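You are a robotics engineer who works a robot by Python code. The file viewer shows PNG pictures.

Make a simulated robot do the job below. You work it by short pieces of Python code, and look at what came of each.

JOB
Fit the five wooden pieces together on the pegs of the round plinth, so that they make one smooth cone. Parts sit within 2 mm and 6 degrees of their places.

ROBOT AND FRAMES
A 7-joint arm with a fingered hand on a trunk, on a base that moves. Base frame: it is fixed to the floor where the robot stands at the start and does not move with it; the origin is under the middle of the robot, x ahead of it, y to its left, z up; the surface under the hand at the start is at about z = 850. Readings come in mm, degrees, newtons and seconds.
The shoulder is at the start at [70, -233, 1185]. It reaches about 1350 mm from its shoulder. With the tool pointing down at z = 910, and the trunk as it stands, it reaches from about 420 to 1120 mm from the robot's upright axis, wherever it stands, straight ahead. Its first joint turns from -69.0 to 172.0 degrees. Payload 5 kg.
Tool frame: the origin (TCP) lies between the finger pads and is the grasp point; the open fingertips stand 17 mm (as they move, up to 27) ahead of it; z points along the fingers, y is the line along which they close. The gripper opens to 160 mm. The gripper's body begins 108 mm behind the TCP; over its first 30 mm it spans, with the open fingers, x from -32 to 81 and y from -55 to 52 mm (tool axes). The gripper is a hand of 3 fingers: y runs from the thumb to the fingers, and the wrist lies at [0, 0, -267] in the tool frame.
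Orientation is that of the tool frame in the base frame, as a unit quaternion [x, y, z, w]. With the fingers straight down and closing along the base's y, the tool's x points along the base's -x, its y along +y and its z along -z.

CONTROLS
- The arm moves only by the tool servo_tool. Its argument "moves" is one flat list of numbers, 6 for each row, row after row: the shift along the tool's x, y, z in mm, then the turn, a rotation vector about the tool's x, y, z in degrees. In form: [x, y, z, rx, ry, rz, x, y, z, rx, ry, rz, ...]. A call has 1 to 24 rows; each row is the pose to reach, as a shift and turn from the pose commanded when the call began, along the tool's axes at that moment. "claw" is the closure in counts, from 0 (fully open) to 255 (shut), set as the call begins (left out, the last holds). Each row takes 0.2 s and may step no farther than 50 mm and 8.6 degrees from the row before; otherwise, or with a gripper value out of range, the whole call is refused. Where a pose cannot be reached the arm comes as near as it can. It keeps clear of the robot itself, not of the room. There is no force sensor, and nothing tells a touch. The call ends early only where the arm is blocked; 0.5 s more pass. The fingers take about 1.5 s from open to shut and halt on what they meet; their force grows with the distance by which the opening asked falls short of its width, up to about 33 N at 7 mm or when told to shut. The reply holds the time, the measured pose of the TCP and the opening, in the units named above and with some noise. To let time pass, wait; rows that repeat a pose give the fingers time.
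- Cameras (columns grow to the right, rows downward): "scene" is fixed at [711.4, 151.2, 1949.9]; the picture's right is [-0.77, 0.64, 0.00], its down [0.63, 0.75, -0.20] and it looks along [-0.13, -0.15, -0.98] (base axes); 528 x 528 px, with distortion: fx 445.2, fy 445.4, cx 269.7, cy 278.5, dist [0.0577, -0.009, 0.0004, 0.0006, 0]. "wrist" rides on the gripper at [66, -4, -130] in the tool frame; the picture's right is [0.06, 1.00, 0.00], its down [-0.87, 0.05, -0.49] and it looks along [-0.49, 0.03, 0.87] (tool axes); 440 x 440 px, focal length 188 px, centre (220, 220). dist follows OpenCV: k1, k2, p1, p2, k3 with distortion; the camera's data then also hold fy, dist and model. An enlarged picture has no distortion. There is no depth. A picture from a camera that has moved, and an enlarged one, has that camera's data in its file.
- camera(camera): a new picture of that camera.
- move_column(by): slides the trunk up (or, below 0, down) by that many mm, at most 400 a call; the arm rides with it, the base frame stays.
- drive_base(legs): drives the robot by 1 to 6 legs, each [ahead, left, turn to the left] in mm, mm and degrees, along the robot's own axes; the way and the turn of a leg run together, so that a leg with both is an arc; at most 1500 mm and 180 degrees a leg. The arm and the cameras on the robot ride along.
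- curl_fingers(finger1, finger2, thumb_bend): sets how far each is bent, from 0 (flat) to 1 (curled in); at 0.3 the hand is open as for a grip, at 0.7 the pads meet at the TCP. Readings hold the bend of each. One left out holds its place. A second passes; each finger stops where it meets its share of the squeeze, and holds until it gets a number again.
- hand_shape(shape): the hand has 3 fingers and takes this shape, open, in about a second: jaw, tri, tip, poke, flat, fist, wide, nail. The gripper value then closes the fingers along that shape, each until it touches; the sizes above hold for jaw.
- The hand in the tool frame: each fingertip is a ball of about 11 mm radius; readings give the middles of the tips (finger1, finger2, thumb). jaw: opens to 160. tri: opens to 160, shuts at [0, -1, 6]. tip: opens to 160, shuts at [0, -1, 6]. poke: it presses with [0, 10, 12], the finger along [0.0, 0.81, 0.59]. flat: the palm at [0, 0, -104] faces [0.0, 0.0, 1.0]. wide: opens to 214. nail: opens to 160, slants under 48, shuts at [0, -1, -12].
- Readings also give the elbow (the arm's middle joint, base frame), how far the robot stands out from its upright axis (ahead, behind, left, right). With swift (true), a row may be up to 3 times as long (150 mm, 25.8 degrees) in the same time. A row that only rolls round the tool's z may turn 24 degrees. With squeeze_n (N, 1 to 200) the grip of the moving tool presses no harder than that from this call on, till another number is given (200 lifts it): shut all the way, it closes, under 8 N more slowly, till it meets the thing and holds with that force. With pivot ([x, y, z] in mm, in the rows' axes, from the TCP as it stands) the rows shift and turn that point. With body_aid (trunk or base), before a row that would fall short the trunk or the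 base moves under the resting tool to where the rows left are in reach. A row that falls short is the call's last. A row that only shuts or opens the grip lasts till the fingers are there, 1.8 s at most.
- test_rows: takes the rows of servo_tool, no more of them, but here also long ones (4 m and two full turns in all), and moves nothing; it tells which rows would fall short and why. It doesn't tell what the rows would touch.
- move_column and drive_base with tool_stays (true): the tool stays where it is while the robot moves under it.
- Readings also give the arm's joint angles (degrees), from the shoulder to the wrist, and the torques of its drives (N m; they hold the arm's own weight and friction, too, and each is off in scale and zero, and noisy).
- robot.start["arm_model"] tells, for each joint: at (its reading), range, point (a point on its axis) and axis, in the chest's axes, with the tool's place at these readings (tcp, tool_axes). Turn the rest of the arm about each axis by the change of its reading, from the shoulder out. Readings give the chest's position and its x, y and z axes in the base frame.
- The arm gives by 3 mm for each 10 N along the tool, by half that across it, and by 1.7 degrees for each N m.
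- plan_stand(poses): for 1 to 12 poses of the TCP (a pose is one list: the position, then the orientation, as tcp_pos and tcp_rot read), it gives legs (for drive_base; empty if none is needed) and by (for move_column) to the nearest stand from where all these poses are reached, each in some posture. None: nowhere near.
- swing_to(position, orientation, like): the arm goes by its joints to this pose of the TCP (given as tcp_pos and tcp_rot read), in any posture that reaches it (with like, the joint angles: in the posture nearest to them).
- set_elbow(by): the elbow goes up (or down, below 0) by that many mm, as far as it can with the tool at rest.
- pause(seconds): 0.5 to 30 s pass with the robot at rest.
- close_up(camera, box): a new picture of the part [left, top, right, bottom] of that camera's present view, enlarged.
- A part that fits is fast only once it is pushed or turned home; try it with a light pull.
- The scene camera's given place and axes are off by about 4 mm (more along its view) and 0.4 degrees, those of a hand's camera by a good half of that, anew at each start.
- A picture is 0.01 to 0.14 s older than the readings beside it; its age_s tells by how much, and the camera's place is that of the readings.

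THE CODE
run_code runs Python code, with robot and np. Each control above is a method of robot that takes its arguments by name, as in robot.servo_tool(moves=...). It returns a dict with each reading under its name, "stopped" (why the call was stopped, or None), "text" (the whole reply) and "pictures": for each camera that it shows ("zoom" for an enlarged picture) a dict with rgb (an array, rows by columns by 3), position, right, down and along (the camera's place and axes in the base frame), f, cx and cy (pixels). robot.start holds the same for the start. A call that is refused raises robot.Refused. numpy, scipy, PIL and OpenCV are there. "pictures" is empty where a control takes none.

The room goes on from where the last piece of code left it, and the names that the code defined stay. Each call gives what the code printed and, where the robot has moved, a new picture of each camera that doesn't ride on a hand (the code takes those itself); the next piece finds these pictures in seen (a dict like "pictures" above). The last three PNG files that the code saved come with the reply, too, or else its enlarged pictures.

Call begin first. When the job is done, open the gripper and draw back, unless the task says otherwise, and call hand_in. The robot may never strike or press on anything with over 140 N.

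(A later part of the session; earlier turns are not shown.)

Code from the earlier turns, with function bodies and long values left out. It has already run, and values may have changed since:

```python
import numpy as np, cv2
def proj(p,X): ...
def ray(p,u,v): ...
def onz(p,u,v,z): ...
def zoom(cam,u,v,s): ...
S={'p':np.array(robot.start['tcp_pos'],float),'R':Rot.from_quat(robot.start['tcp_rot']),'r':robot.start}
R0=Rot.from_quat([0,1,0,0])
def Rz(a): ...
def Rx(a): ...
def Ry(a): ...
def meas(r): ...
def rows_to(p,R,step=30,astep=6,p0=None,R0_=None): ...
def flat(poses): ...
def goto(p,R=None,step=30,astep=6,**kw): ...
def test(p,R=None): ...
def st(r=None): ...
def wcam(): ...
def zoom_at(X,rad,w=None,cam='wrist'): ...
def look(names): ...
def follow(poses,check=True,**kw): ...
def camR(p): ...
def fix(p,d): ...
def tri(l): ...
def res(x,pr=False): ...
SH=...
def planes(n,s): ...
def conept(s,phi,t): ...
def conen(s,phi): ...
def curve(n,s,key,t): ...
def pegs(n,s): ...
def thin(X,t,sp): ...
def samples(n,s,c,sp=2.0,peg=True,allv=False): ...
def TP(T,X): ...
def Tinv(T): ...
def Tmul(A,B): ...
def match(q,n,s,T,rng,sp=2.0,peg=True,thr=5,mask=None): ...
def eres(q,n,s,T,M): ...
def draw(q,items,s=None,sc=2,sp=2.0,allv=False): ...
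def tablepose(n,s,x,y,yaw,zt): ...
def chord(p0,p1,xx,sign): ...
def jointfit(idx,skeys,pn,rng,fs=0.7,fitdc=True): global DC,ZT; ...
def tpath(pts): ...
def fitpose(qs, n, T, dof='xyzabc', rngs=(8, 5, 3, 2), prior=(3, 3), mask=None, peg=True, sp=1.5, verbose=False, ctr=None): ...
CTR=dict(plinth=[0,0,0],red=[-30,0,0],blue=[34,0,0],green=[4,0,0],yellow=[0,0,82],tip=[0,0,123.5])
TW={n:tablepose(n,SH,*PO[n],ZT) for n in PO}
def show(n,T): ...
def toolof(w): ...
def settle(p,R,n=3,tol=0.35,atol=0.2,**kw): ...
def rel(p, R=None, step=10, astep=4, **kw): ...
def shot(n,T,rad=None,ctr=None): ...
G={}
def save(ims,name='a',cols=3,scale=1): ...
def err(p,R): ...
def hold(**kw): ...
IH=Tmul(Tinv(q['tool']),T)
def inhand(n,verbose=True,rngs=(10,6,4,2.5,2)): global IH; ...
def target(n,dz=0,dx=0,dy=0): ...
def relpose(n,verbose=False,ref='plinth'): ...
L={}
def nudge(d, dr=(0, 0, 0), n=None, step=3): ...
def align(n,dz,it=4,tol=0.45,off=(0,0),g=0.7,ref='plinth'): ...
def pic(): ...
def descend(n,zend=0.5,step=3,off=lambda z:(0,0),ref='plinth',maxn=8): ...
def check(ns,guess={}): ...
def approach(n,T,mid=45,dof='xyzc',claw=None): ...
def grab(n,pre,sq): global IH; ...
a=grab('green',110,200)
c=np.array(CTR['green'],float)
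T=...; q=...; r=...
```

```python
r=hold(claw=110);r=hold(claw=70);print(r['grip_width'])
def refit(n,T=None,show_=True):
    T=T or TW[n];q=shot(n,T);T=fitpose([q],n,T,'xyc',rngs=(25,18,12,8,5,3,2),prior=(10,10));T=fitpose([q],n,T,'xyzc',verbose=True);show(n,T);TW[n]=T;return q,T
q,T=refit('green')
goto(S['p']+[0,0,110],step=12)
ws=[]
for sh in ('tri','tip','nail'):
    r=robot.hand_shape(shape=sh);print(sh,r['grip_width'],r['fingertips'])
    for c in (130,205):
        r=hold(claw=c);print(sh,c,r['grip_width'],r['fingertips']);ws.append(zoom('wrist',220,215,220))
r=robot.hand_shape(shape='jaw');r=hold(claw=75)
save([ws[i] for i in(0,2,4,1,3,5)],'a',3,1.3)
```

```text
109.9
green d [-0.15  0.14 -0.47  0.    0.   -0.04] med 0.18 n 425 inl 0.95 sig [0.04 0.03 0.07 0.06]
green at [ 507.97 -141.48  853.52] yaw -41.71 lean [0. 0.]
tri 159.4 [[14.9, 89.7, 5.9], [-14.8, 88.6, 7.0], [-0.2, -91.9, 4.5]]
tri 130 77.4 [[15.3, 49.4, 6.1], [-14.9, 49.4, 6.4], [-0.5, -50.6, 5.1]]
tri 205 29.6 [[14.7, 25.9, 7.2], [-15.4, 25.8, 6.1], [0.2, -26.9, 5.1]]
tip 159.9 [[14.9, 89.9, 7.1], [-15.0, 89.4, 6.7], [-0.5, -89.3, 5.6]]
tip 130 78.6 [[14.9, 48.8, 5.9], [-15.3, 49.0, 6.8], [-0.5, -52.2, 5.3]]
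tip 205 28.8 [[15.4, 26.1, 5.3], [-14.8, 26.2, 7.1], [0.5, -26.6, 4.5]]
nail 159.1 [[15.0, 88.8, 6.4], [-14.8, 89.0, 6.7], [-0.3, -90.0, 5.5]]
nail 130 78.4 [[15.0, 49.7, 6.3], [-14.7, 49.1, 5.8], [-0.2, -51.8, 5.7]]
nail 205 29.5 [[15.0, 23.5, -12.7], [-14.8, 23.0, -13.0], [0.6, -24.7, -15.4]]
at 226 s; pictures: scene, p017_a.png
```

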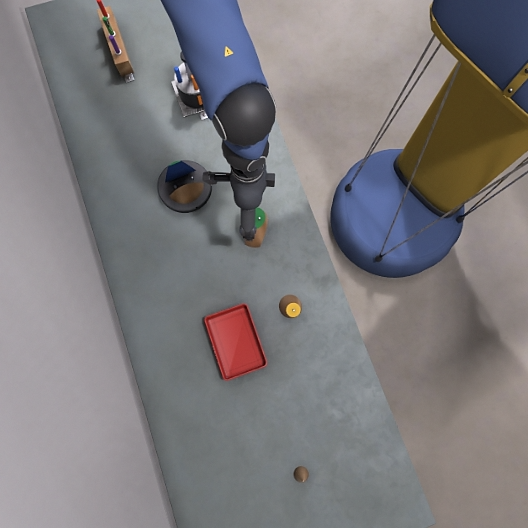

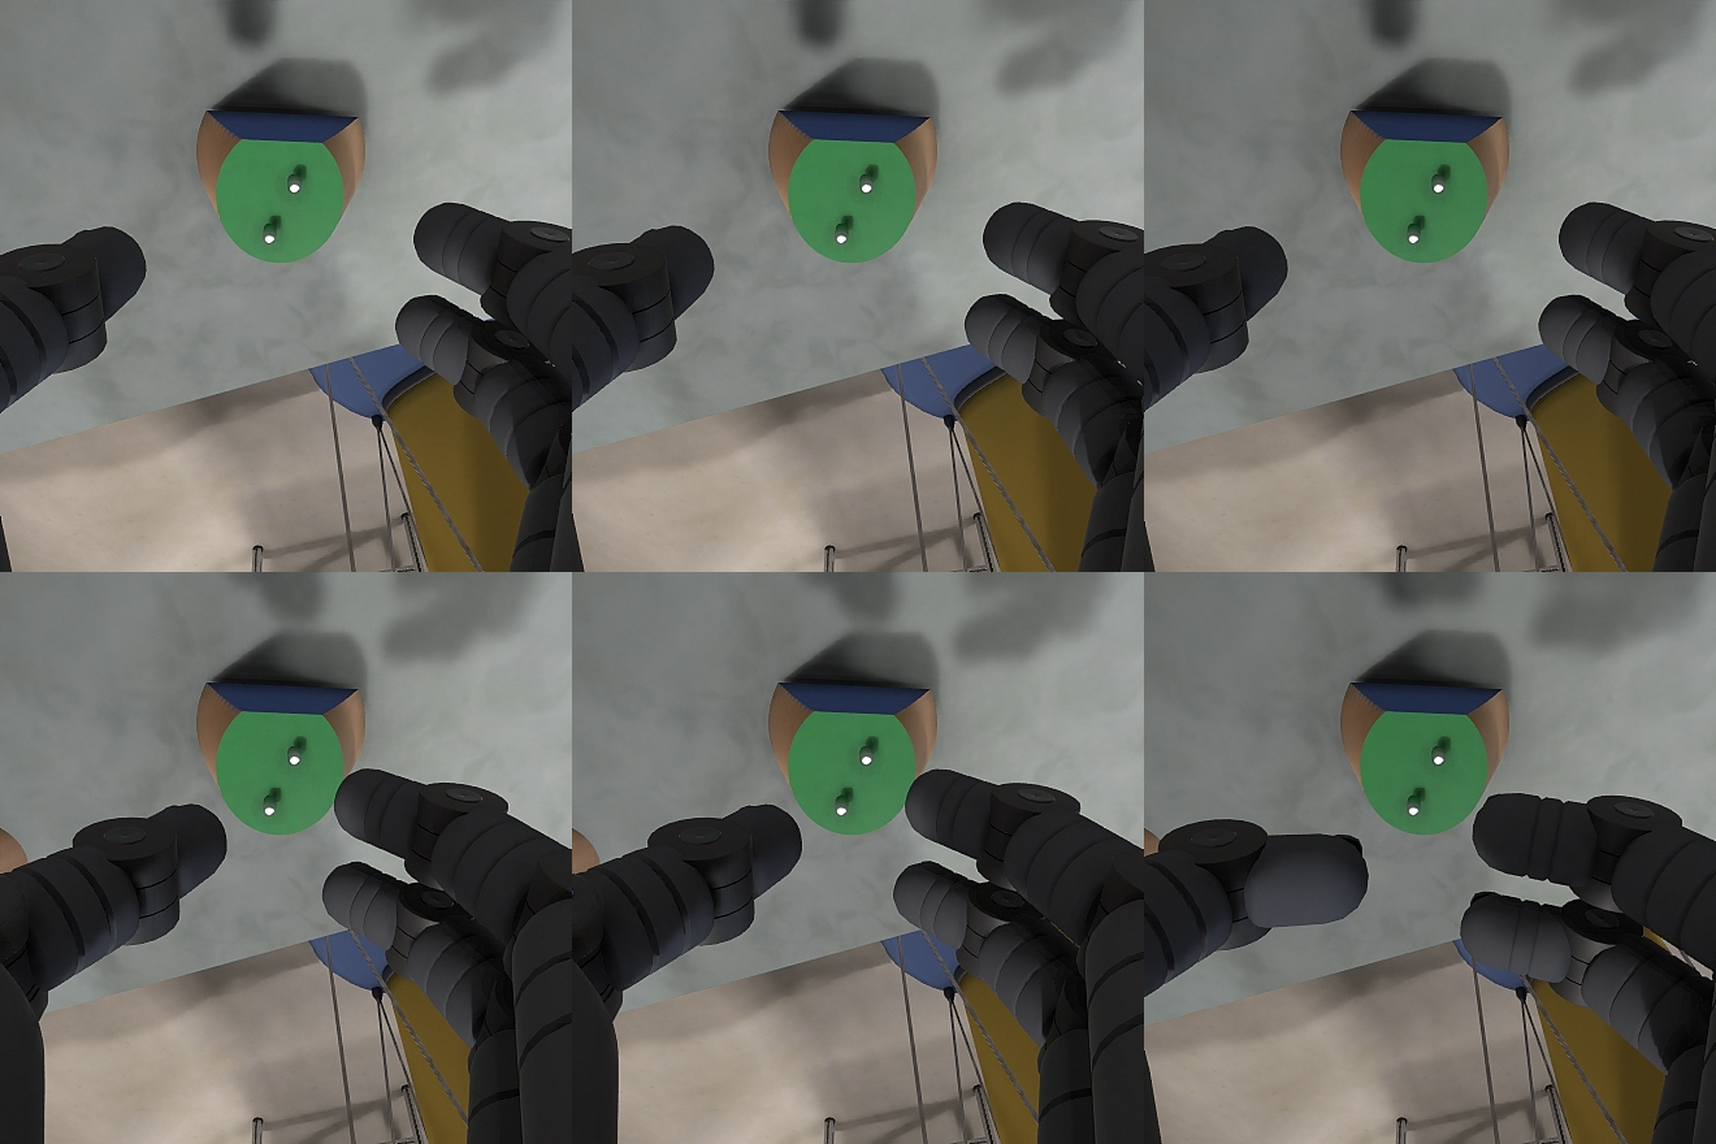

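```python
def gripA(zb,zt):
    f=np.array([25+10.5,0,zb]);t=np.array([-(50*(1-zt/SH['H'])+10.9),0,zt]);d=f-t
    th=np.degrees(np.arctan2(-d[2],d[0]))-np.degrees(np.arctan2(1.5,d[0]))
    Rg=Ry(th)*Rz(-90)*R0;return ((f+t)/2-Rg.apply([0,-0.8,5.25]),Rg)
G['green']=gripA(69.5,78.5);print(G['green'])
Tg=Tmul(TW['green'],G['green'])
goto([Tg[0][0],Tg[0][1],1030],Rz(190)*R0,claw=115)
ax=-Tg[1].apply([0,0,1]);goto(Tg[0]+ax*70,Tg[1],step=12);robot.pause(seconds=0.5);st()
q,T=refit('green')
q,T=approach('green',T,mid=35)
def tips(T,r=None):
    r=r or robot.pause(seconds=0.5);Tt=toolof(wcam());return TP(Tinv(T),TP(Tt,np.array(r['fingertips'])))
q,T=refit('green');print(tips(T))
save([draw(q,[('green',T)],sp=4),cv2.resize(wcam()['rgb'],None,fx=2,fy=2)],'a')
```

```text
(array([-1.03,  0.  , 79.15]), Rotation.from_matrix(array([[-0. ,  1. , -0.1],
                            [ 1. ,  0. ,  0. ],
                            [ 0. , -0.1, -1. ]])))
pos [ 511.  -143.5 1002. ] err [ 1.64 -0.79 -0.33] rerr [ 0.18 -0.08  0.32] w 86.9 q [107.5, 31.8, -127.8, 114.0, -55.5, 7.3, -150.3]
green d [0.03 0.02 0.15 0.   0.   0.01] med 0.13 n 288 inl 0.94 sig [0.04 0.03 0.13 0.1 ]
green at [ 508.38 -141.48  853.67] yaw -41.78 lean [0. 0.]
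green d [ 0.57 -0.26 -0.08  0.    0.    0.26] med 0.12 n 286 inl 0.93 sig [0.04 0.03 0.11 0.1 ]
35 (array([ 0.75,  0.66, -0.24]), array([-0.02,  0.41, -0.2 ]))
green d [-0.57  1.05 -0.57  0.    0.   -0.36] med 0.12 n 285 inl 0.93 sig [0.04 0.03 0.09 0.1 ]
0 (array([-1.27, -0.45,  0.24]), array([-0.09, -0.24,  0.03]))
(array([-0.77, -1.29,  0.43]), array([ 0.02, -0.17,  0.12]))
(array([0.31, 0.55, 0.69]), array([-0.08, -0.18,  0.06]))
green d [0.18 0.12 1.29 0.   0.   0.14] med 0.12 n 283 inl 0.93 sig [0.04 0.03 0.08 0.1 ]
green at [ 508.45 -141.23  854.32] yaw -41.82 lean [0. 0.]
[[ 51.15  15.68  66.99]
 [ 52.09 -14.12  67.37]
 [-57.8    1.48  79.  ]]
at 237 s; pictures: scene, p018_a.png
```

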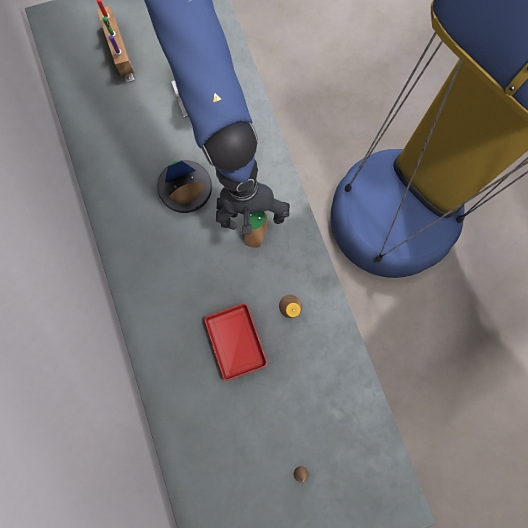

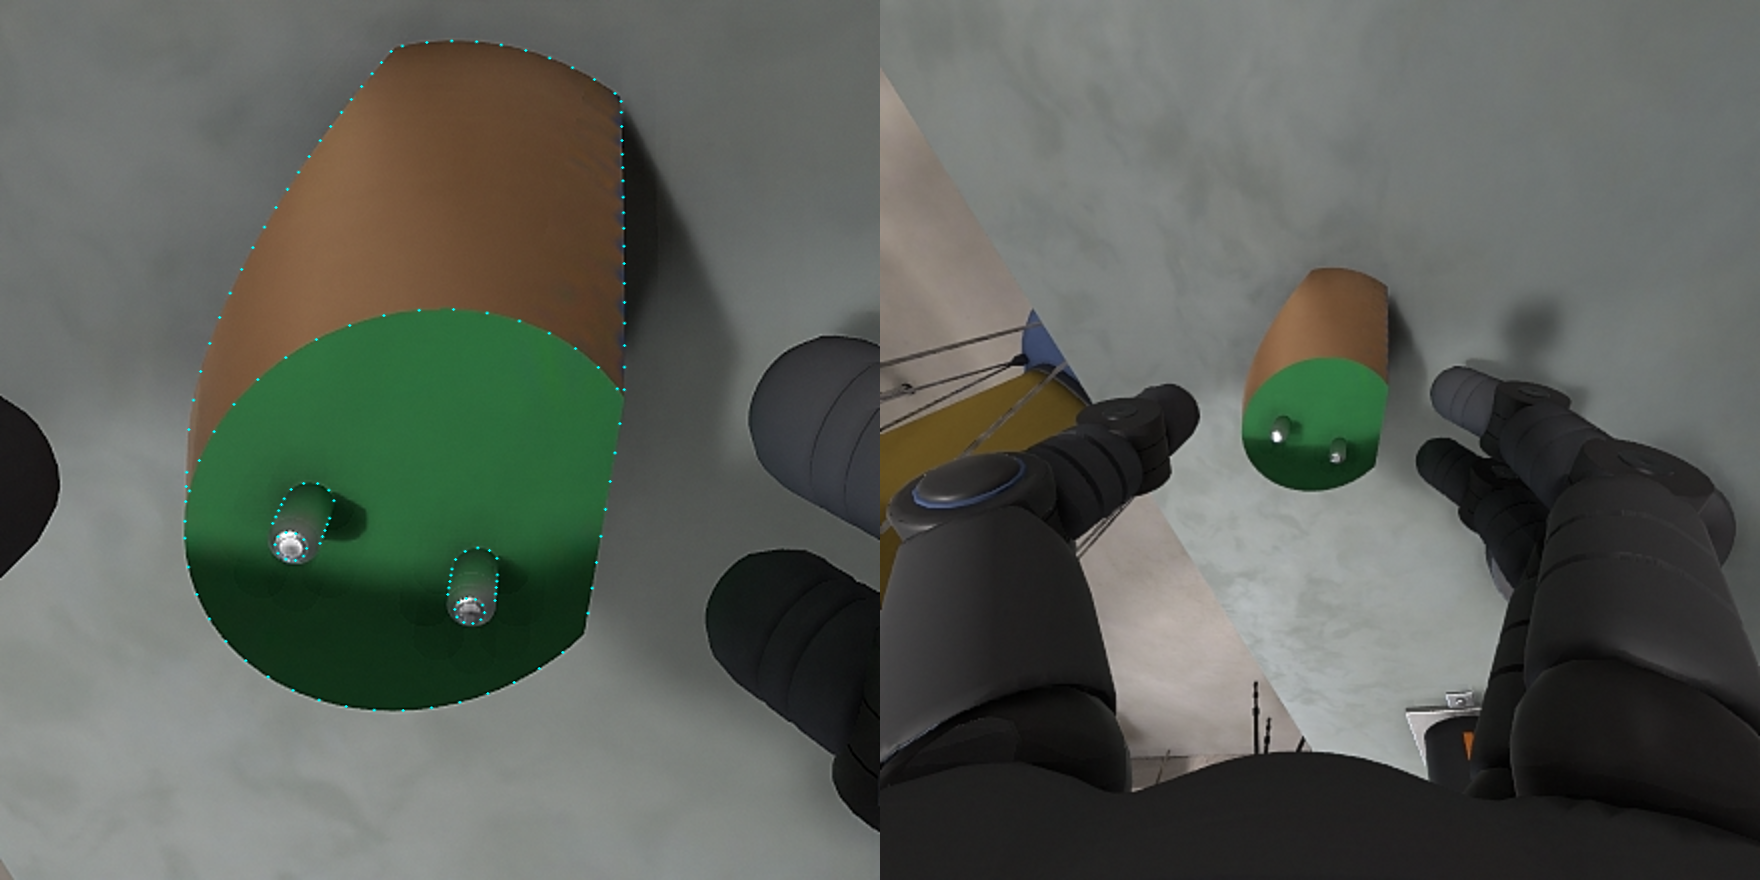

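```python
def torq():
    out=[]
    for d in (5,5,-5,-5):
        goto(S['p']+[0,0,d],step=2.5);out.append(np.mean([robot.pause(seconds=0.5)['joint torques'] for i in range(2)],0))
    return np.array(out)
tq0=torq();print(tq0,tq0.mean(0))
q,T=refit('green');Tg=Tmul(T,G['green']);print(err(*Tg))
a=grab('green',140,25);print(tips(Tmul(toolof(wcam()),IH)))
for i in range(3):
    r=goto(S['p']+[0,0,2],step=1);r=robot.pause(seconds=0.5);q,T=inhand('green',False,rngs=(16,10,6,4,2.5,2));show('green',T);print('   ',TP(IH,c:=np.array(CTR['green'],float)),r['grip_width'],tips(T,r).ravel())
save([a,draw(q,[('green',T)],sp=4)],'a')
```

```text
[[52.5   2.95 10.53  2.02 -0.04 -0.17  0.01]
 [52.73  3.04 10.68  2.19 -0.08 -0.18  0.03]
 [53.25  3.31 10.69  2.   -0.02 -0.13  0.01]
 [53.2   3.79 10.77  2.24 -0.03 -0.17  0.01]] [52.92  3.27 10.67  2.12 -0.04 -0.16  0.01]
green d [-0.02 -0.01 -0.06  0.    0.   -0.  ] med 0.13 n 284 inl 0.93 sig [0.04 0.03 0.09 0.1 ]
green at [ 507.76 -141.07  854.26] yaw -41.81 lean [0. 0.]
(array([1.55, 0.94, 0.01]), array([-0.06, -0.22,  0.02]))
green d [-0.  0. -0.  0.  0.  0.] med 0.11 n 285 inl 0.93 sig [0.04 0.03 0.09]
71.4 [[16.0, 46.2, 5.6], [-14.3, 46.7, 6.9], [0.9, -47.9, 5.2]]
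49.8 [[15.3, 33.9, 5.8], [-14.9, 33.5, 5.6], [0.2, -36.0, 4.4]]
green d [ 0.22 -0.32  0.14  0.25  0.23  0.48] med 0.11 n 269 inl 0.91 sig [0.12 0.09 0.1  0.07 0.09 0.2 ]
green at [ 507.97 -141.39  854.4 ] yaw -41.33 lean [ 0.23 -0.25]
[[ 31.97  16.89  70.01]
 [ 31.33 -13.31  70.21]
 [-37.66   2.36  77.6 ]]
green at [ 508.48 -141.93  855.01] yaw -41.18 lean [ 0.23 -0.29]
    [-1.91 12.39 78.03] 49.8 [ 31.98  16.86  70.07  32.82 -12.75  69.13 -37.67   2.41  77.63]
green at [ 508.83 -142.12  856.4 ] yaw -41.25 lean [ 0.26 -0.34]
    [-1.88 12.39 78.04] 49.8 [ 31.97  16.85  70.08  32.82 -12.76  69.14 -37.67   2.41  77.64]
green at [ 508.86 -141.11  859.63] yaw -41.21 lean [ 0.23 -0.27]
    [-1.89 12.39 78.05] 49.8 [ 31.97  16.85  70.08  32.81 -12.76  69.15 -37.67   2.41  77.64]
at 252 s; pictures: scene, p019_a.png
```

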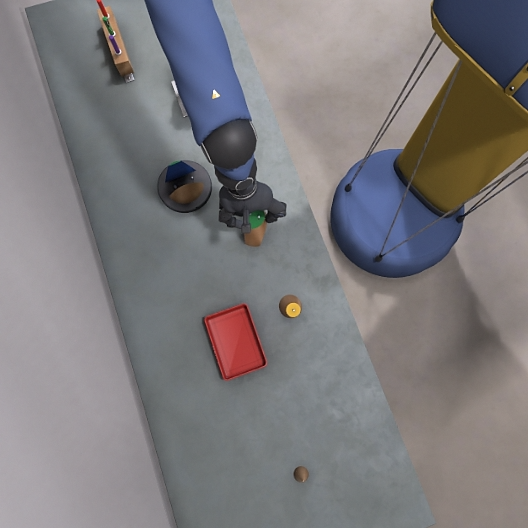

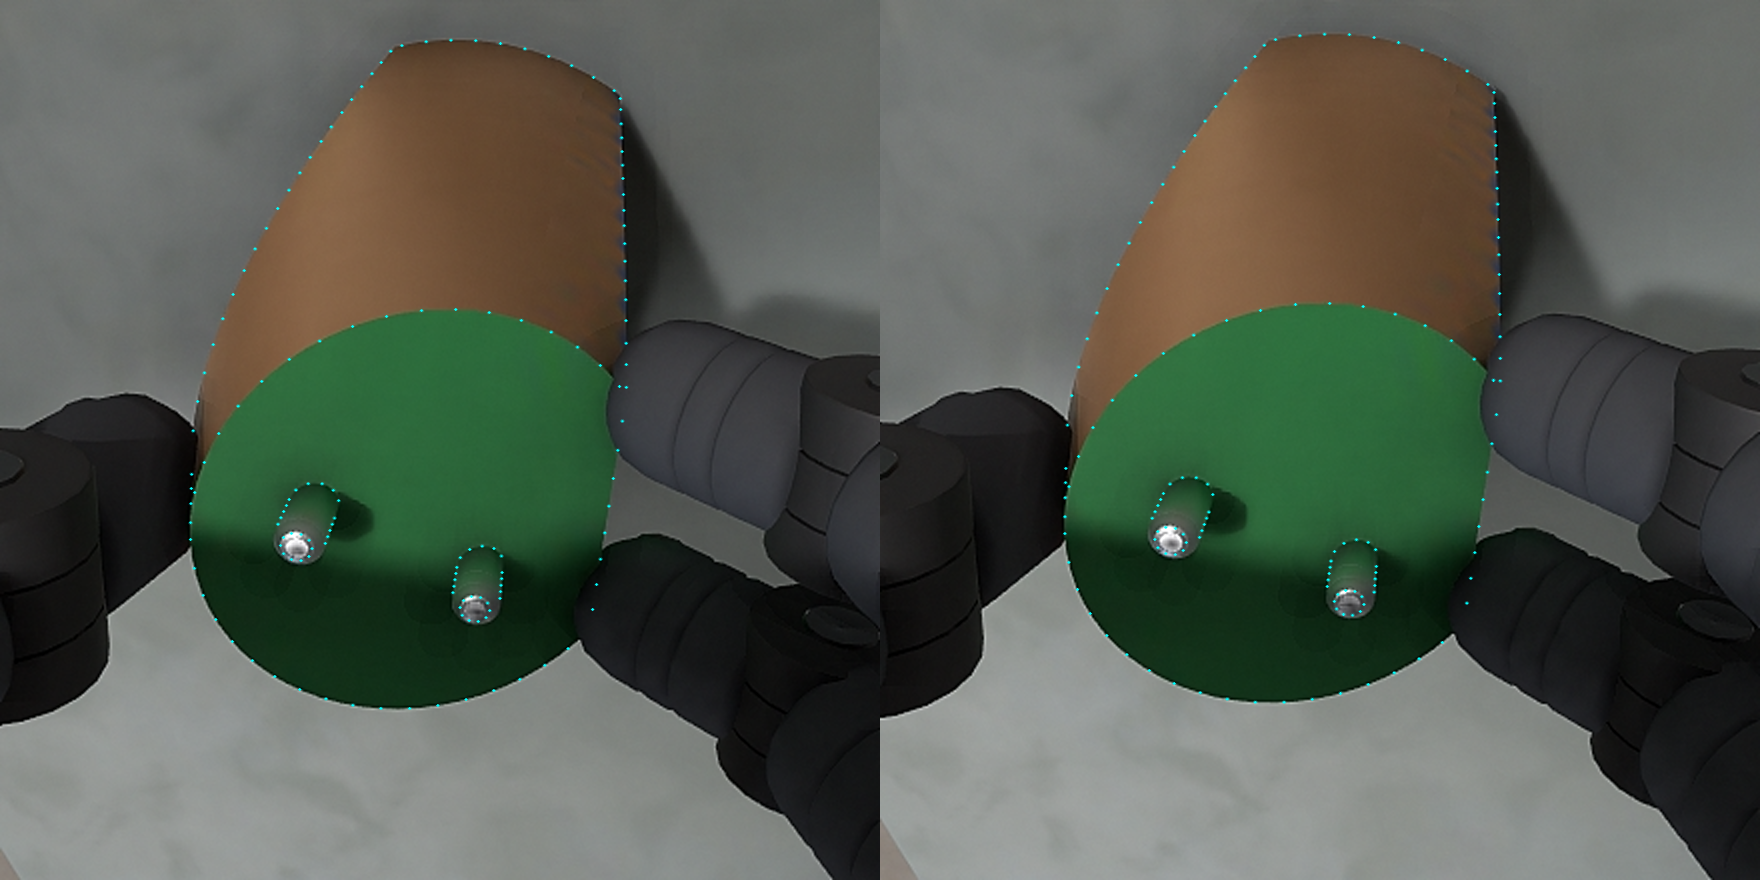

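```python
tq1=torq();print(tq1.mean(0)-tq0.mean(0))
robot.pause(seconds=4);q,T=inhand('green',False);print(TP(IH,c))
assert abs(TP(IH,c)[2]-78.05)<0.4
goto([S['p'][0],S['p'][1],1055],step=8);q,T=inhand('green',False);print(TP(IH,c))
Tt=target('green',105,-6);goto(Tt[0],Tt[1],step=10,astep=3.5);robot.pause(seconds=0.5);st()
relpose('green',True);pic();print(tips(L['T']))
```

```text
[ 1.14 -0.03  0.76 -0.11  0.05  0.04 -0.  ]
[-1.57 12.49 78.01]
[-1.18 12.72 78.09]
pos [ 581.3 -337.5 1053.8] err [ 2.57 -0.45  0.35] rerr [-0.01 -0.2  -0.17] w 49.3 q [108.5, 51.3, -122.3, 107.9, -64.4, 7.3, -107.9]
green d [ 0.16 -0.12 -0.06 -0.13 -0.11  0.13] med 0.14 n 267 inl 0.9 sig [0.07 0.14 0.1  0.11 0.06 0.2 ]
plinth d [-0.15 -0.21 -1.09  0.    0.    2.73] med 0.3 n 189 inl 0.88 sig [0.04 0.04 0.25 0.33]
rel [ -7.09   3.34 105.21] [ 0.35 -0.05 -2.62] | w 49.3 ih [-0.99 12.79 78.14] lag [ 2.81  0.21 -0.81]
[[ 32.48  16.65  69.69]
 [ 32.01 -13.54  70.14]
 [-38.43   2.35  78.19]]
at 272 s; pictures: scene, p020_a.png
```

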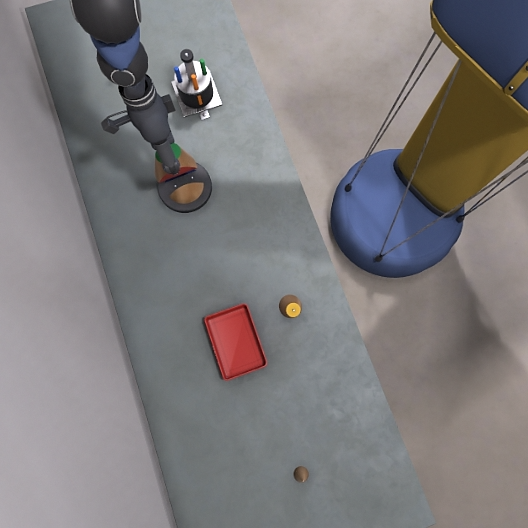

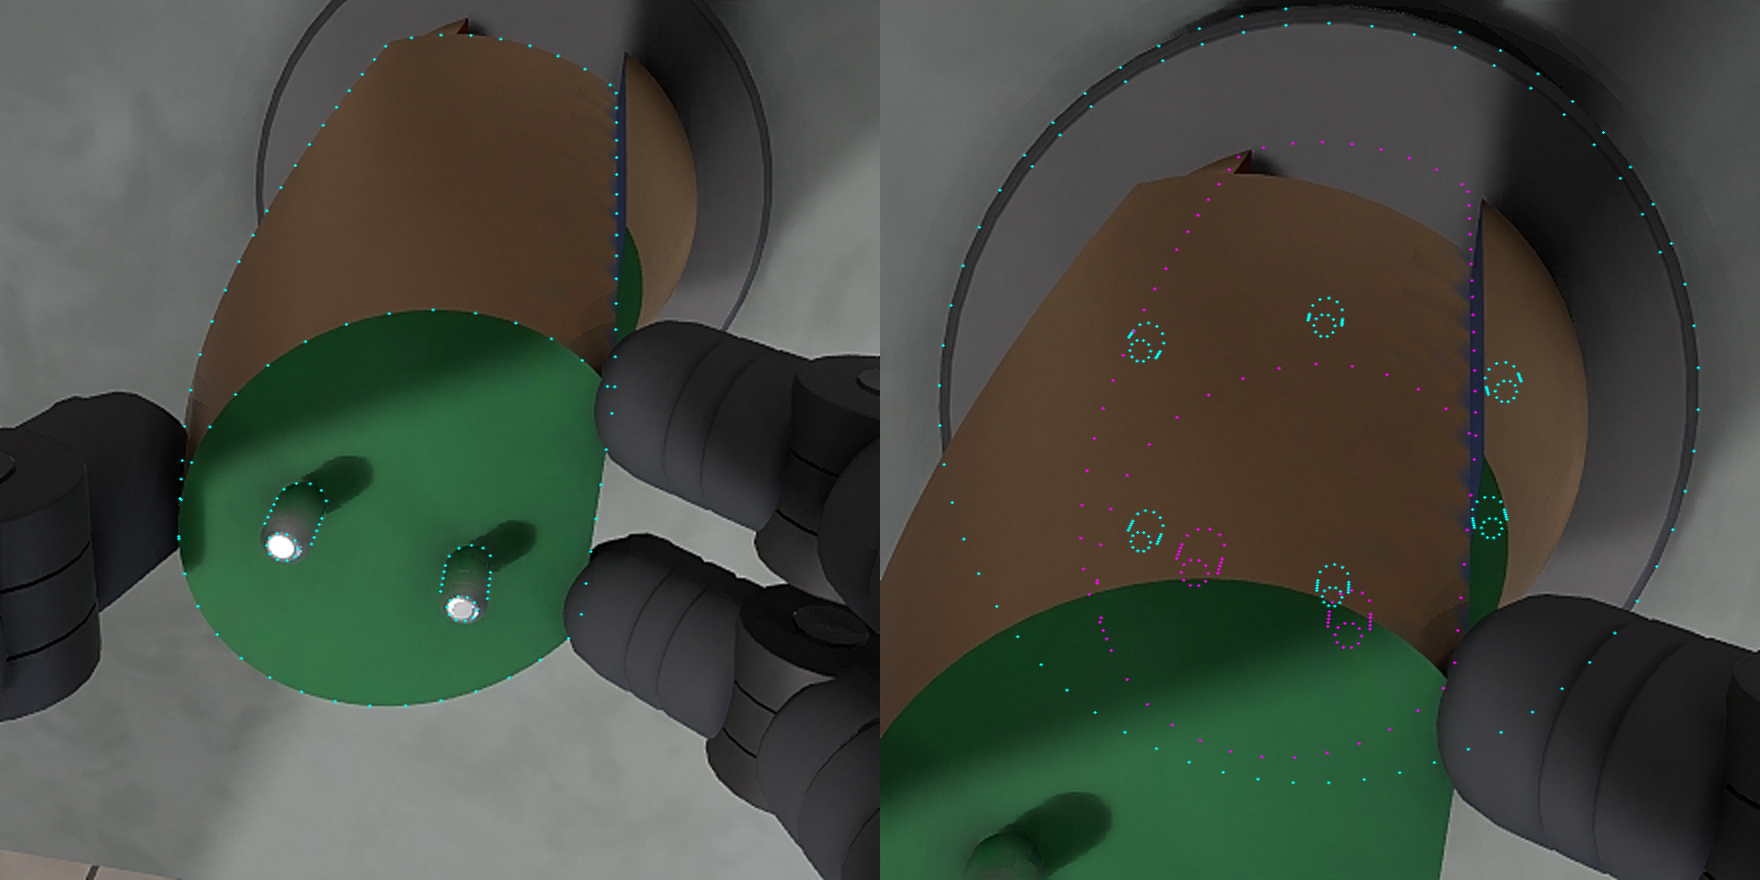

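```python
TW['plinth']=(TW['plinth'][0],Rz(-106.47+0.15))
def hullmask(items,grow=4):
    def m(q,X,u):
        ok=np.ones(len(u),bool)
        for n,T in items:
            key=('hull',n,tuple(np.round(T[0],3)))
            if key not in q:
                pts=np.vstack([proj(q,TP(T,curve(n,SH,k,t))) for k,t in samples(n,SH,TP(Tinv(T),q['position']),3,False,True)])
                q[key]=cv2.convexHull(pts.astype(np.float32))
            ok&=np.array([cv2.pointPolygonTest(q[key],(float(a),float(b)),True)<-grow for a,b in u])
        return ok
    return m
def relpose(n,verbose=False,ref='plinth'):
    q,T=inhand(n,verbose,rngs=(8,4,2.5,2))
    qp=shot('plinth',TW['plinth'],rad=84);P=fitpose([qp],'plinth',TW['plinth'],'xyz',rngs=(8,5,3,2),verbose=verbose,peg=False,mask=hullmask([(n,T)]))
    D=Tmul(Tinv(P),T);c=np.array(CTR[n],float);e=TP(D,c)-c;er=np.degrees(D[1].as_rotvec())
    print('rel',e,er,'| w',S['r']['grip_width'],'ih',TP(IH,c),'lag',q['tool'][0]-S['p'],'pl',P[0]-TW['plinth'][0])
    L.update(q=q,qp=qp,T=T,P=P,e=e,er=er,n=n,ref=ref);return e,er
relpose('green',True)
align('green',82,it=2,off=(-6,0),tol=1.2)
align('green',55,it=1,off=(-5,0),tol=1.2)
align('green',35,it=1,off=(-3.5,0),tol=1.0)
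relpose('green',True)
Tb=fitpose([L['qp']],'blue',L['P'],'xyzc',mask=hullmask([('green',L['T'])]),verbose=True);D=Tmul(Tinv(L['P']),Tb);print(TP(D,np.array([34.,0,0])),np.degrees(D[1].as_rotvec()))
pic()
```

```text
green d [-0.    0.01  0.    0.    0.    0.  ] med 0.12 n 266 inl 0.89 sig [0.07 0.14 0.1  0.11 0.06 0.2 ]
plinth d [-0.17 -0.2  -0.98  0.    0.    0.  ] med 0.26 n 168 inl 0.95 sig [0.04 0.05 0.28]
rel [ -7.42   3.15 105.2 ] [ 0.35 -0.03 -0.02] | w 49.3 ih [-0.99 12.78 78.14] lag [ 2.8   0.39 -0.71] pl [-0.17 -0.2  -0.98]
rel [ -7.41   3.15 105.19] [ 0.35 -0.04 -0.02] | w 49.3 ih [-0.99 12.79 78.14] lag [ 2.8   0.39 -0.71] pl [-0.17 -0.2  -0.97]
rel [-6.19 -0.09 81.57] [-0.13  0.16 -0.06] | w 49.3 ih [-0.92 12.76 78.12] lag [ 2.19  0.2  -1.18] pl [-0.64 -0.24 -0.99]
rel [-6.18 -0.09 81.57] [-0.13  0.15 -0.05] | w 49.3 ih [-0.92 12.77 78.12] lag [ 2.19  0.2  -1.18] pl [-0.64 -0.24 -0.99]
rel [-5.34 -1.34 55.35] [-0.16  0.19 -0.07] | w 49.3 ih [-0.89 12.79 78.12] lag [ 1.46 -0.91  0.07] pl [-0.22 -1.47 -0.1 ]
rel [-5.34 -1.34 55.37] [-0.16  0.18 -0.07] | w 49.3 ih [-0.89 12.8  78.12] lag [ 1.46 -0.91  0.07] pl [-0.21 -1.47 -0.12]
rel [-3.09  1.28 35.65] [-0.11 -0.12 -2.23] | w 49.3 ih [-0.87 12.45 77.58] lag [ 1.63 -0.82  0.43] pl [-1.36 -0.36  0.2 ]
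green d [ 0.03  0.14  0.07  0.11 -0.01 -0.29] med 0.24 n 250 inl 0.76 sig [0.1  0.17 0.11 0.13 0.07 0.26]
plinth d [-1.35 -0.36  0.19  0.    0.    0.  ] med 0.24 n 163 inl 0.89 sig [0.04 0.05 0.18]
rel [-3.23  1.26 35.74] [-0.14 -0.01 -2.52] | w 49.3 ih [-0.88 12.3  77.51] lag [ 1.63 -0.82  0.43] pl [-1.35 -0.36  0.19]
blue d [-0.23 -0.19  0.67  0.    0.   -0.19] med 0.18 n 41 inl 1.0 sig [0.37 0.21 1.26 0.49]
[34.25 -0.17  0.67] [ 0.    0.   -0.19]
at 280 s; pictures: scene, p021_a.png
```

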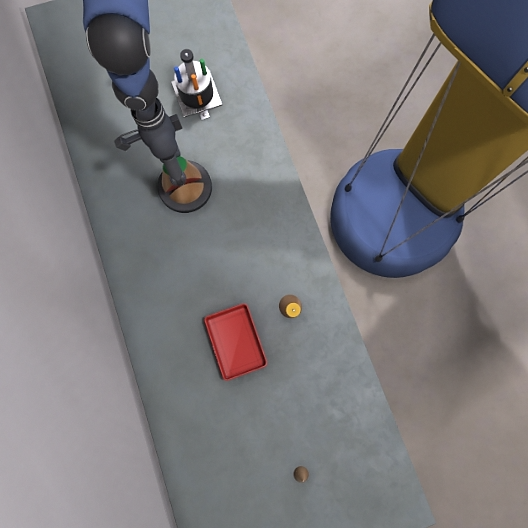

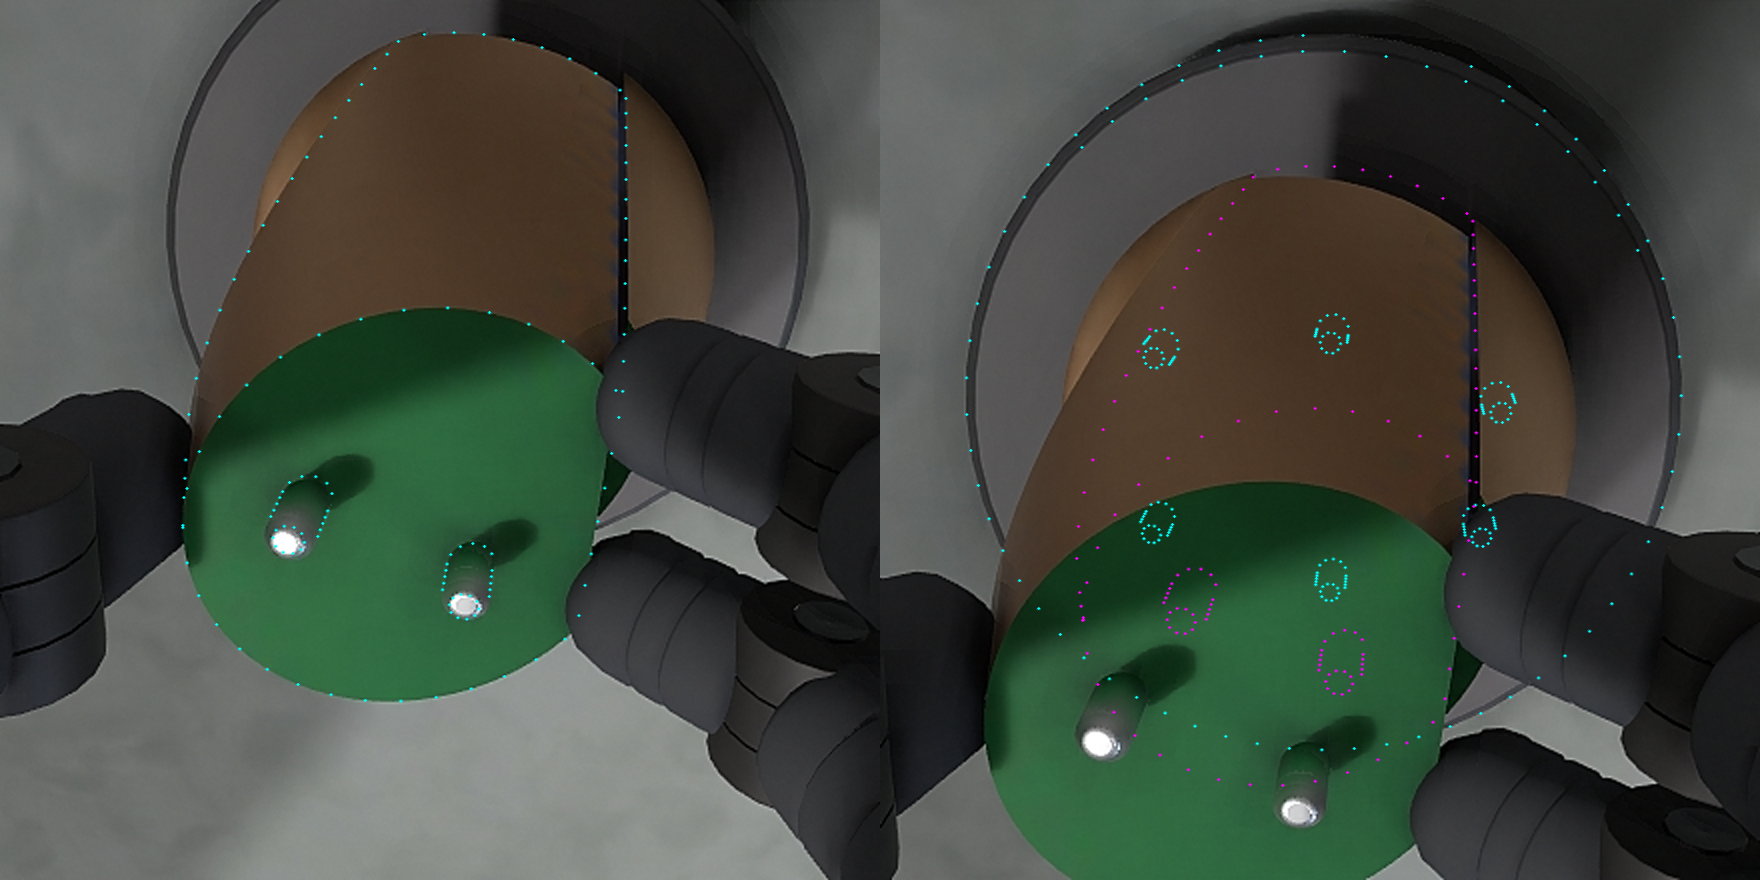

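```python
def inhand(n,verbose=True,rngs=(10,6,4,2.5,2),prior=(3,3)):
    global IH
    Tt=toolof(wcam());T=Tmul(Tt,IH);q=shot(n,T);Ti=Tinv(T)
    def m(q,X,u):
        Y=TP(Ti,X)
        if n=='green': return (Y[:,2]>SH['g0']+SH['gx']*Y[:,0]-1.5)|((Y[:,2]<1)&(Y[:,0]>-8)&(Y[:,0]<22))|((Y[:,2]>45)&(Y[:,0]<0))
        return np.ones(len(X),bool)
    T=fitpose([q],n,T,rngs=rngs,verbose=verbose,mask=m,prior=prior,sp=1.0);IH=Tmul(Tinv(q['tool']),T);return q,T
Tt=toolof(wcam());T=Tmul(Tt,IH);IH=Tmul(Tinv(Tt),(T[0],Rz(2.4)*T[1]))
relpose('green',True);relpose('green',True);pic()
```

```text
green d [-0.28 -0.3  -0.6  -0.39 -0.05 -0.06] med 0.09 n 274 inl 0.9 sig [0.07 0.14 0.11 0.11 0.05 0.36]
plinth d [-1.36 -0.37  0.21  0.    0.    0.  ] med 0.25 n 168 inl 0.89 sig [0.04 0.05 0.18]
rel [-2.87  1.25 35.12] [ 0.02 -0.37 -0.17] | w 49.3 ih [-0.88 12.73 78.08] lag [ 1.63 -0.82  0.43] pl [-1.36 -0.37  0.21]
green d [ 0.01 -0.02 -0.01 -0.01 -0.   -0.01] med 0.08 n 274 inl 0.9 sig [0.07 0.14 0.11 0.11 0.05 0.34]
plinth d [-1.35 -0.37  0.2   0.    0.    0.  ] med 0.24 n 162 inl 0.87 sig [0.04 0.05 0.18]
rel [-2.85  1.25 35.11] [ 0.02 -0.38 -0.18] | w 49.3 ih [-0.87 12.74 78.09] lag [ 1.63 -0.82  0.43] pl [-1.35 -0.37  0.2 ]
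at 280 s; pictures: p022_a.png
```

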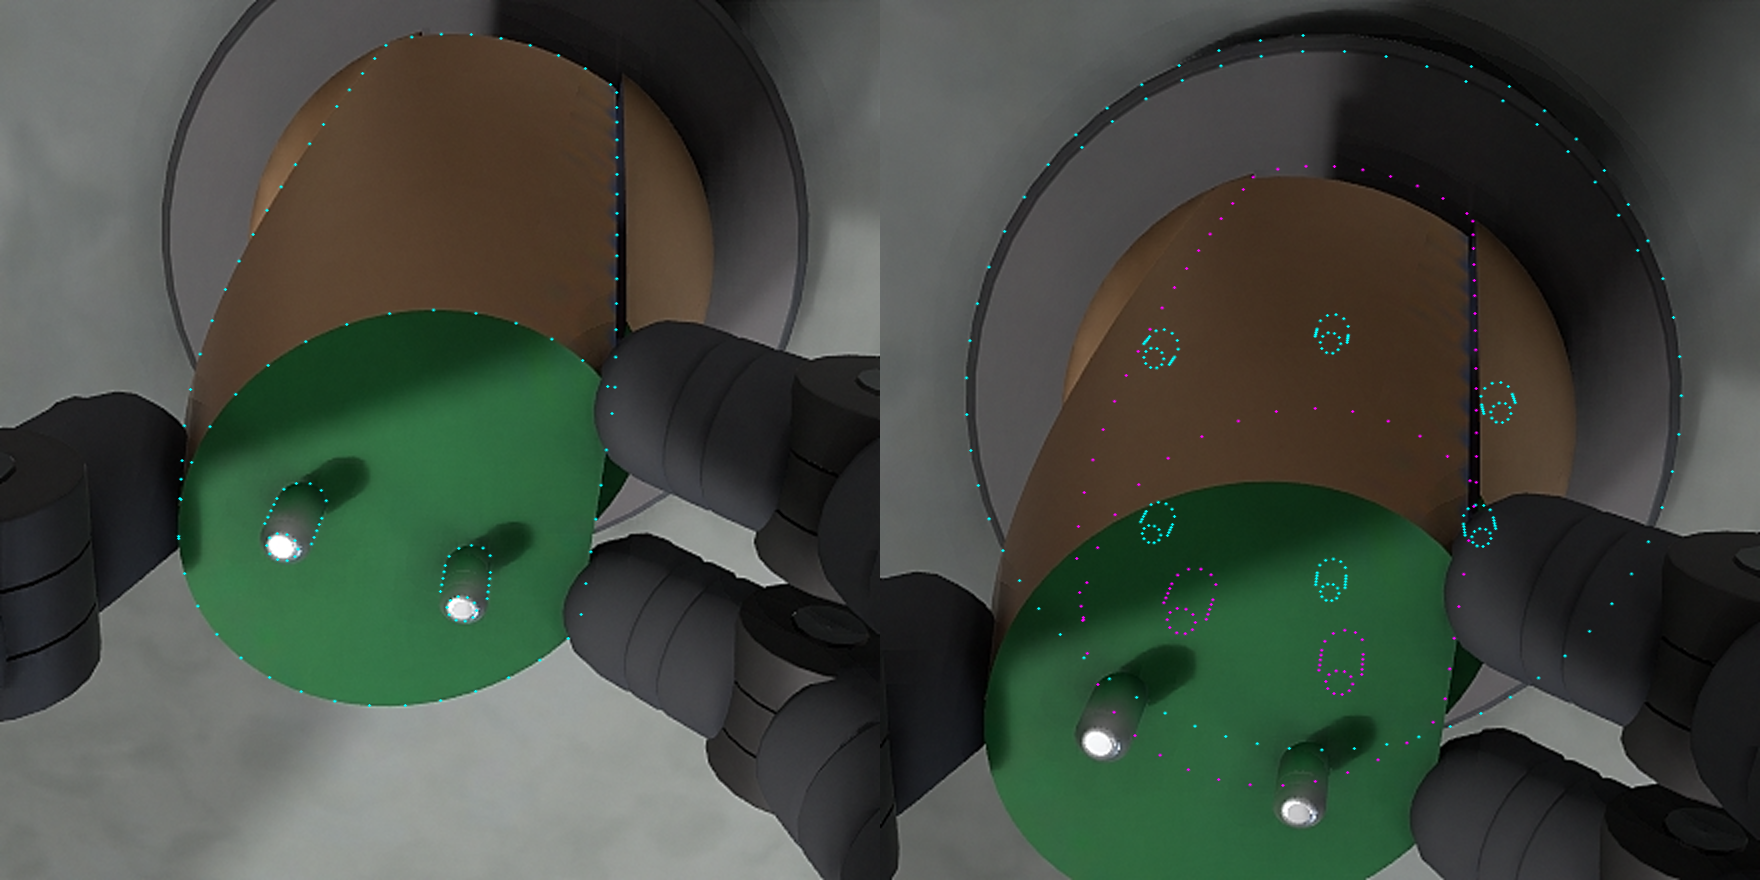

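```python
align('green',22,it=2,off=(-1.5,0),tol=0.7)
align('green',15.5,it=4,off=(-0.4,0),tol=0.4)
print(tips(L['T']));pic()
```

```text
rel [-2.85  1.26 35.11] [ 0.03 -0.37 -0.19] | w 49.3 ih [-0.86 12.74 78.08] lag [ 1.63 -0.82  0.43] pl [-1.35 -0.37  0.21]
rel [-2.14  0.16 21.33] [0.16 0.06 0.2 ] | w 49.3 ih [-0.86 12.75 78.07] lag [ 2.26 -1.57 -1.16] pl [-0.28 -1.25 -0.73]
rel [-2.16  0.14 21.34] [0.15 0.06 0.18] | w 49.3 ih [-0.87 12.73 78.06] lag [ 2.26 -1.57 -1.16] pl [-0.28 -1.26 -0.73]
rel [-0.7   0.19 16.06] [0.27 0.14 0.3 ] | w 49.1 ih [-0.84 12.85 78.09] lag [ 2.58 -1.84 -0.41] pl [ 0.26 -1.38 -0.59]
[[ 32.43  16.77  69.56]
 [ 32.05 -13.43  70.07]
 [-38.44   2.25  77.99]]
at 283 s; pictures: scene, p023_a.png
```

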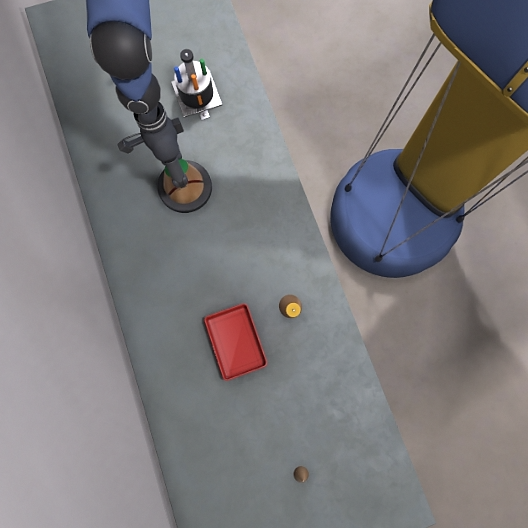

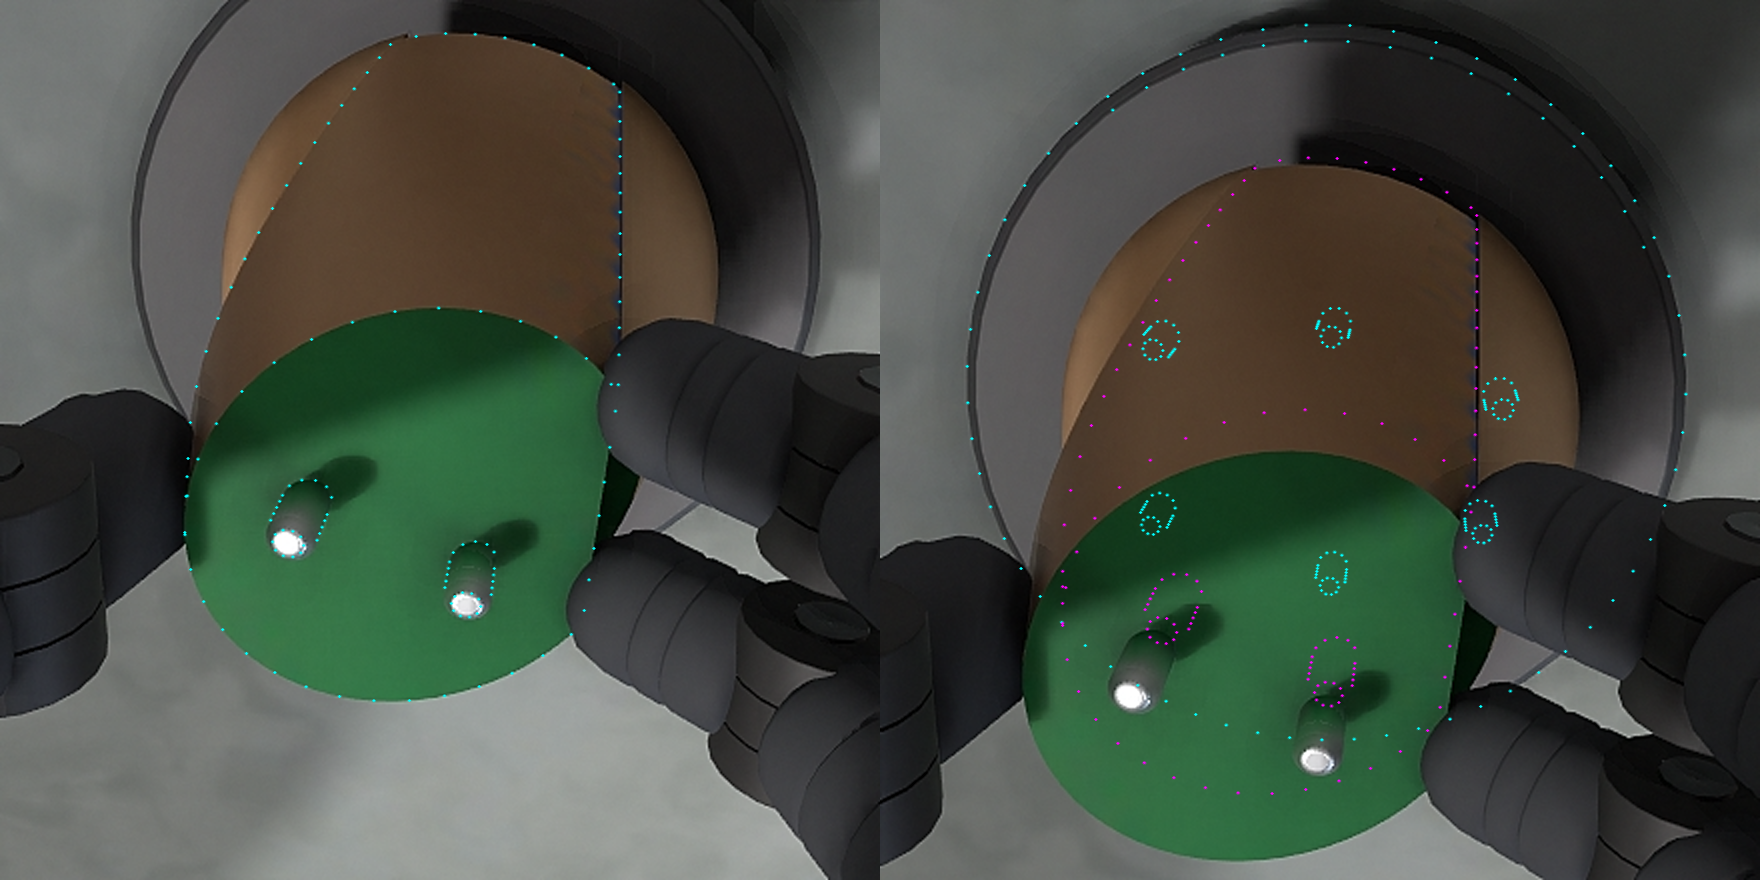

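```python
ih0=TP(IH,c);exp=L['e'][2]
for i in range(4):
    e,er=L['e'],L['er']
    nudge([0.5*(-0.1-e[0]),-0.5*e[1],-1.5],-0.3*er);exp-=1.5
    e,er=relpose('green');print('   exp',exp,S['r']['fingertips'],S['r']['joint torques'])
    if e[2]-exp>1.8 or np.linalg.norm(TP(IH,c)-ih0)>0.8: print('touch');break
pic()
```

```text
rel [-0.44  0.53 13.91] [ 0.07  0.15 -0.25] | w 49.1 ih [-0.82 12.89 78.12] lag [ 1.51 -0.7  -0.05] pl [-1.42 -0.02  0.39]
   exp 14.56249299441301 [[15.3, 33.9, 5.8], [-14.9, 33.8, 5.7], [0.0, -37.3, 4.8]] [49.6, 0.28, 12.97, 1.09, 0.22, -0.17, -0.02]
rel [-0.55  0.04 12.57] [ 0.1   0.12 -0.23] | w 49.1 ih [-0.82 12.88 78.12] lag [ 2.6  -2.01 -0.28] pl [-0.12 -1.67  0.  ]
   exp 13.06249299441301 [[15.3, 33.9, 5.8], [-14.9, 33.8, 5.7], [0.0, -37.3, 4.8]] [49.95, 0.1, 13.0, 1.33, 0.2, -0.14, -0.02]
rel [-0.27 -0.16 10.99] [-0.02  0.05  0.18] | w 49.1 ih [-0.78 12.84 78.14] lag [ 1.6  -0.19  0.48] pl [-1.04  0.13  0.82]
   exp 11.56249299441301 [[15.3, 33.9, 5.8], [-14.9, 33.8, 5.7], [0.0, -37.3, 4.8]] [50.1, 0.42, 13.37, 1.56, 0.18, -0.18, -0.01]
rel [-0.42 -0.09  9.49] [ 0.26 -0.48  0.15] | w 49.3 ih [-0.41 13.07 78.09] lag [ 1.14  0.31 -0.4 ] pl [-1.41 -0.41  0.01]
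   exp 10.06249299441301 [[15.3, 33.9, 5.8], [-14.9, 33.8, 5.7], [0.0, -37.3, 4.8]] [49.62, -1.01, 13.65, 1.62, 0.6, -0.1, 0.0]
at 287 s; pictures: scene, p024_a.png
```

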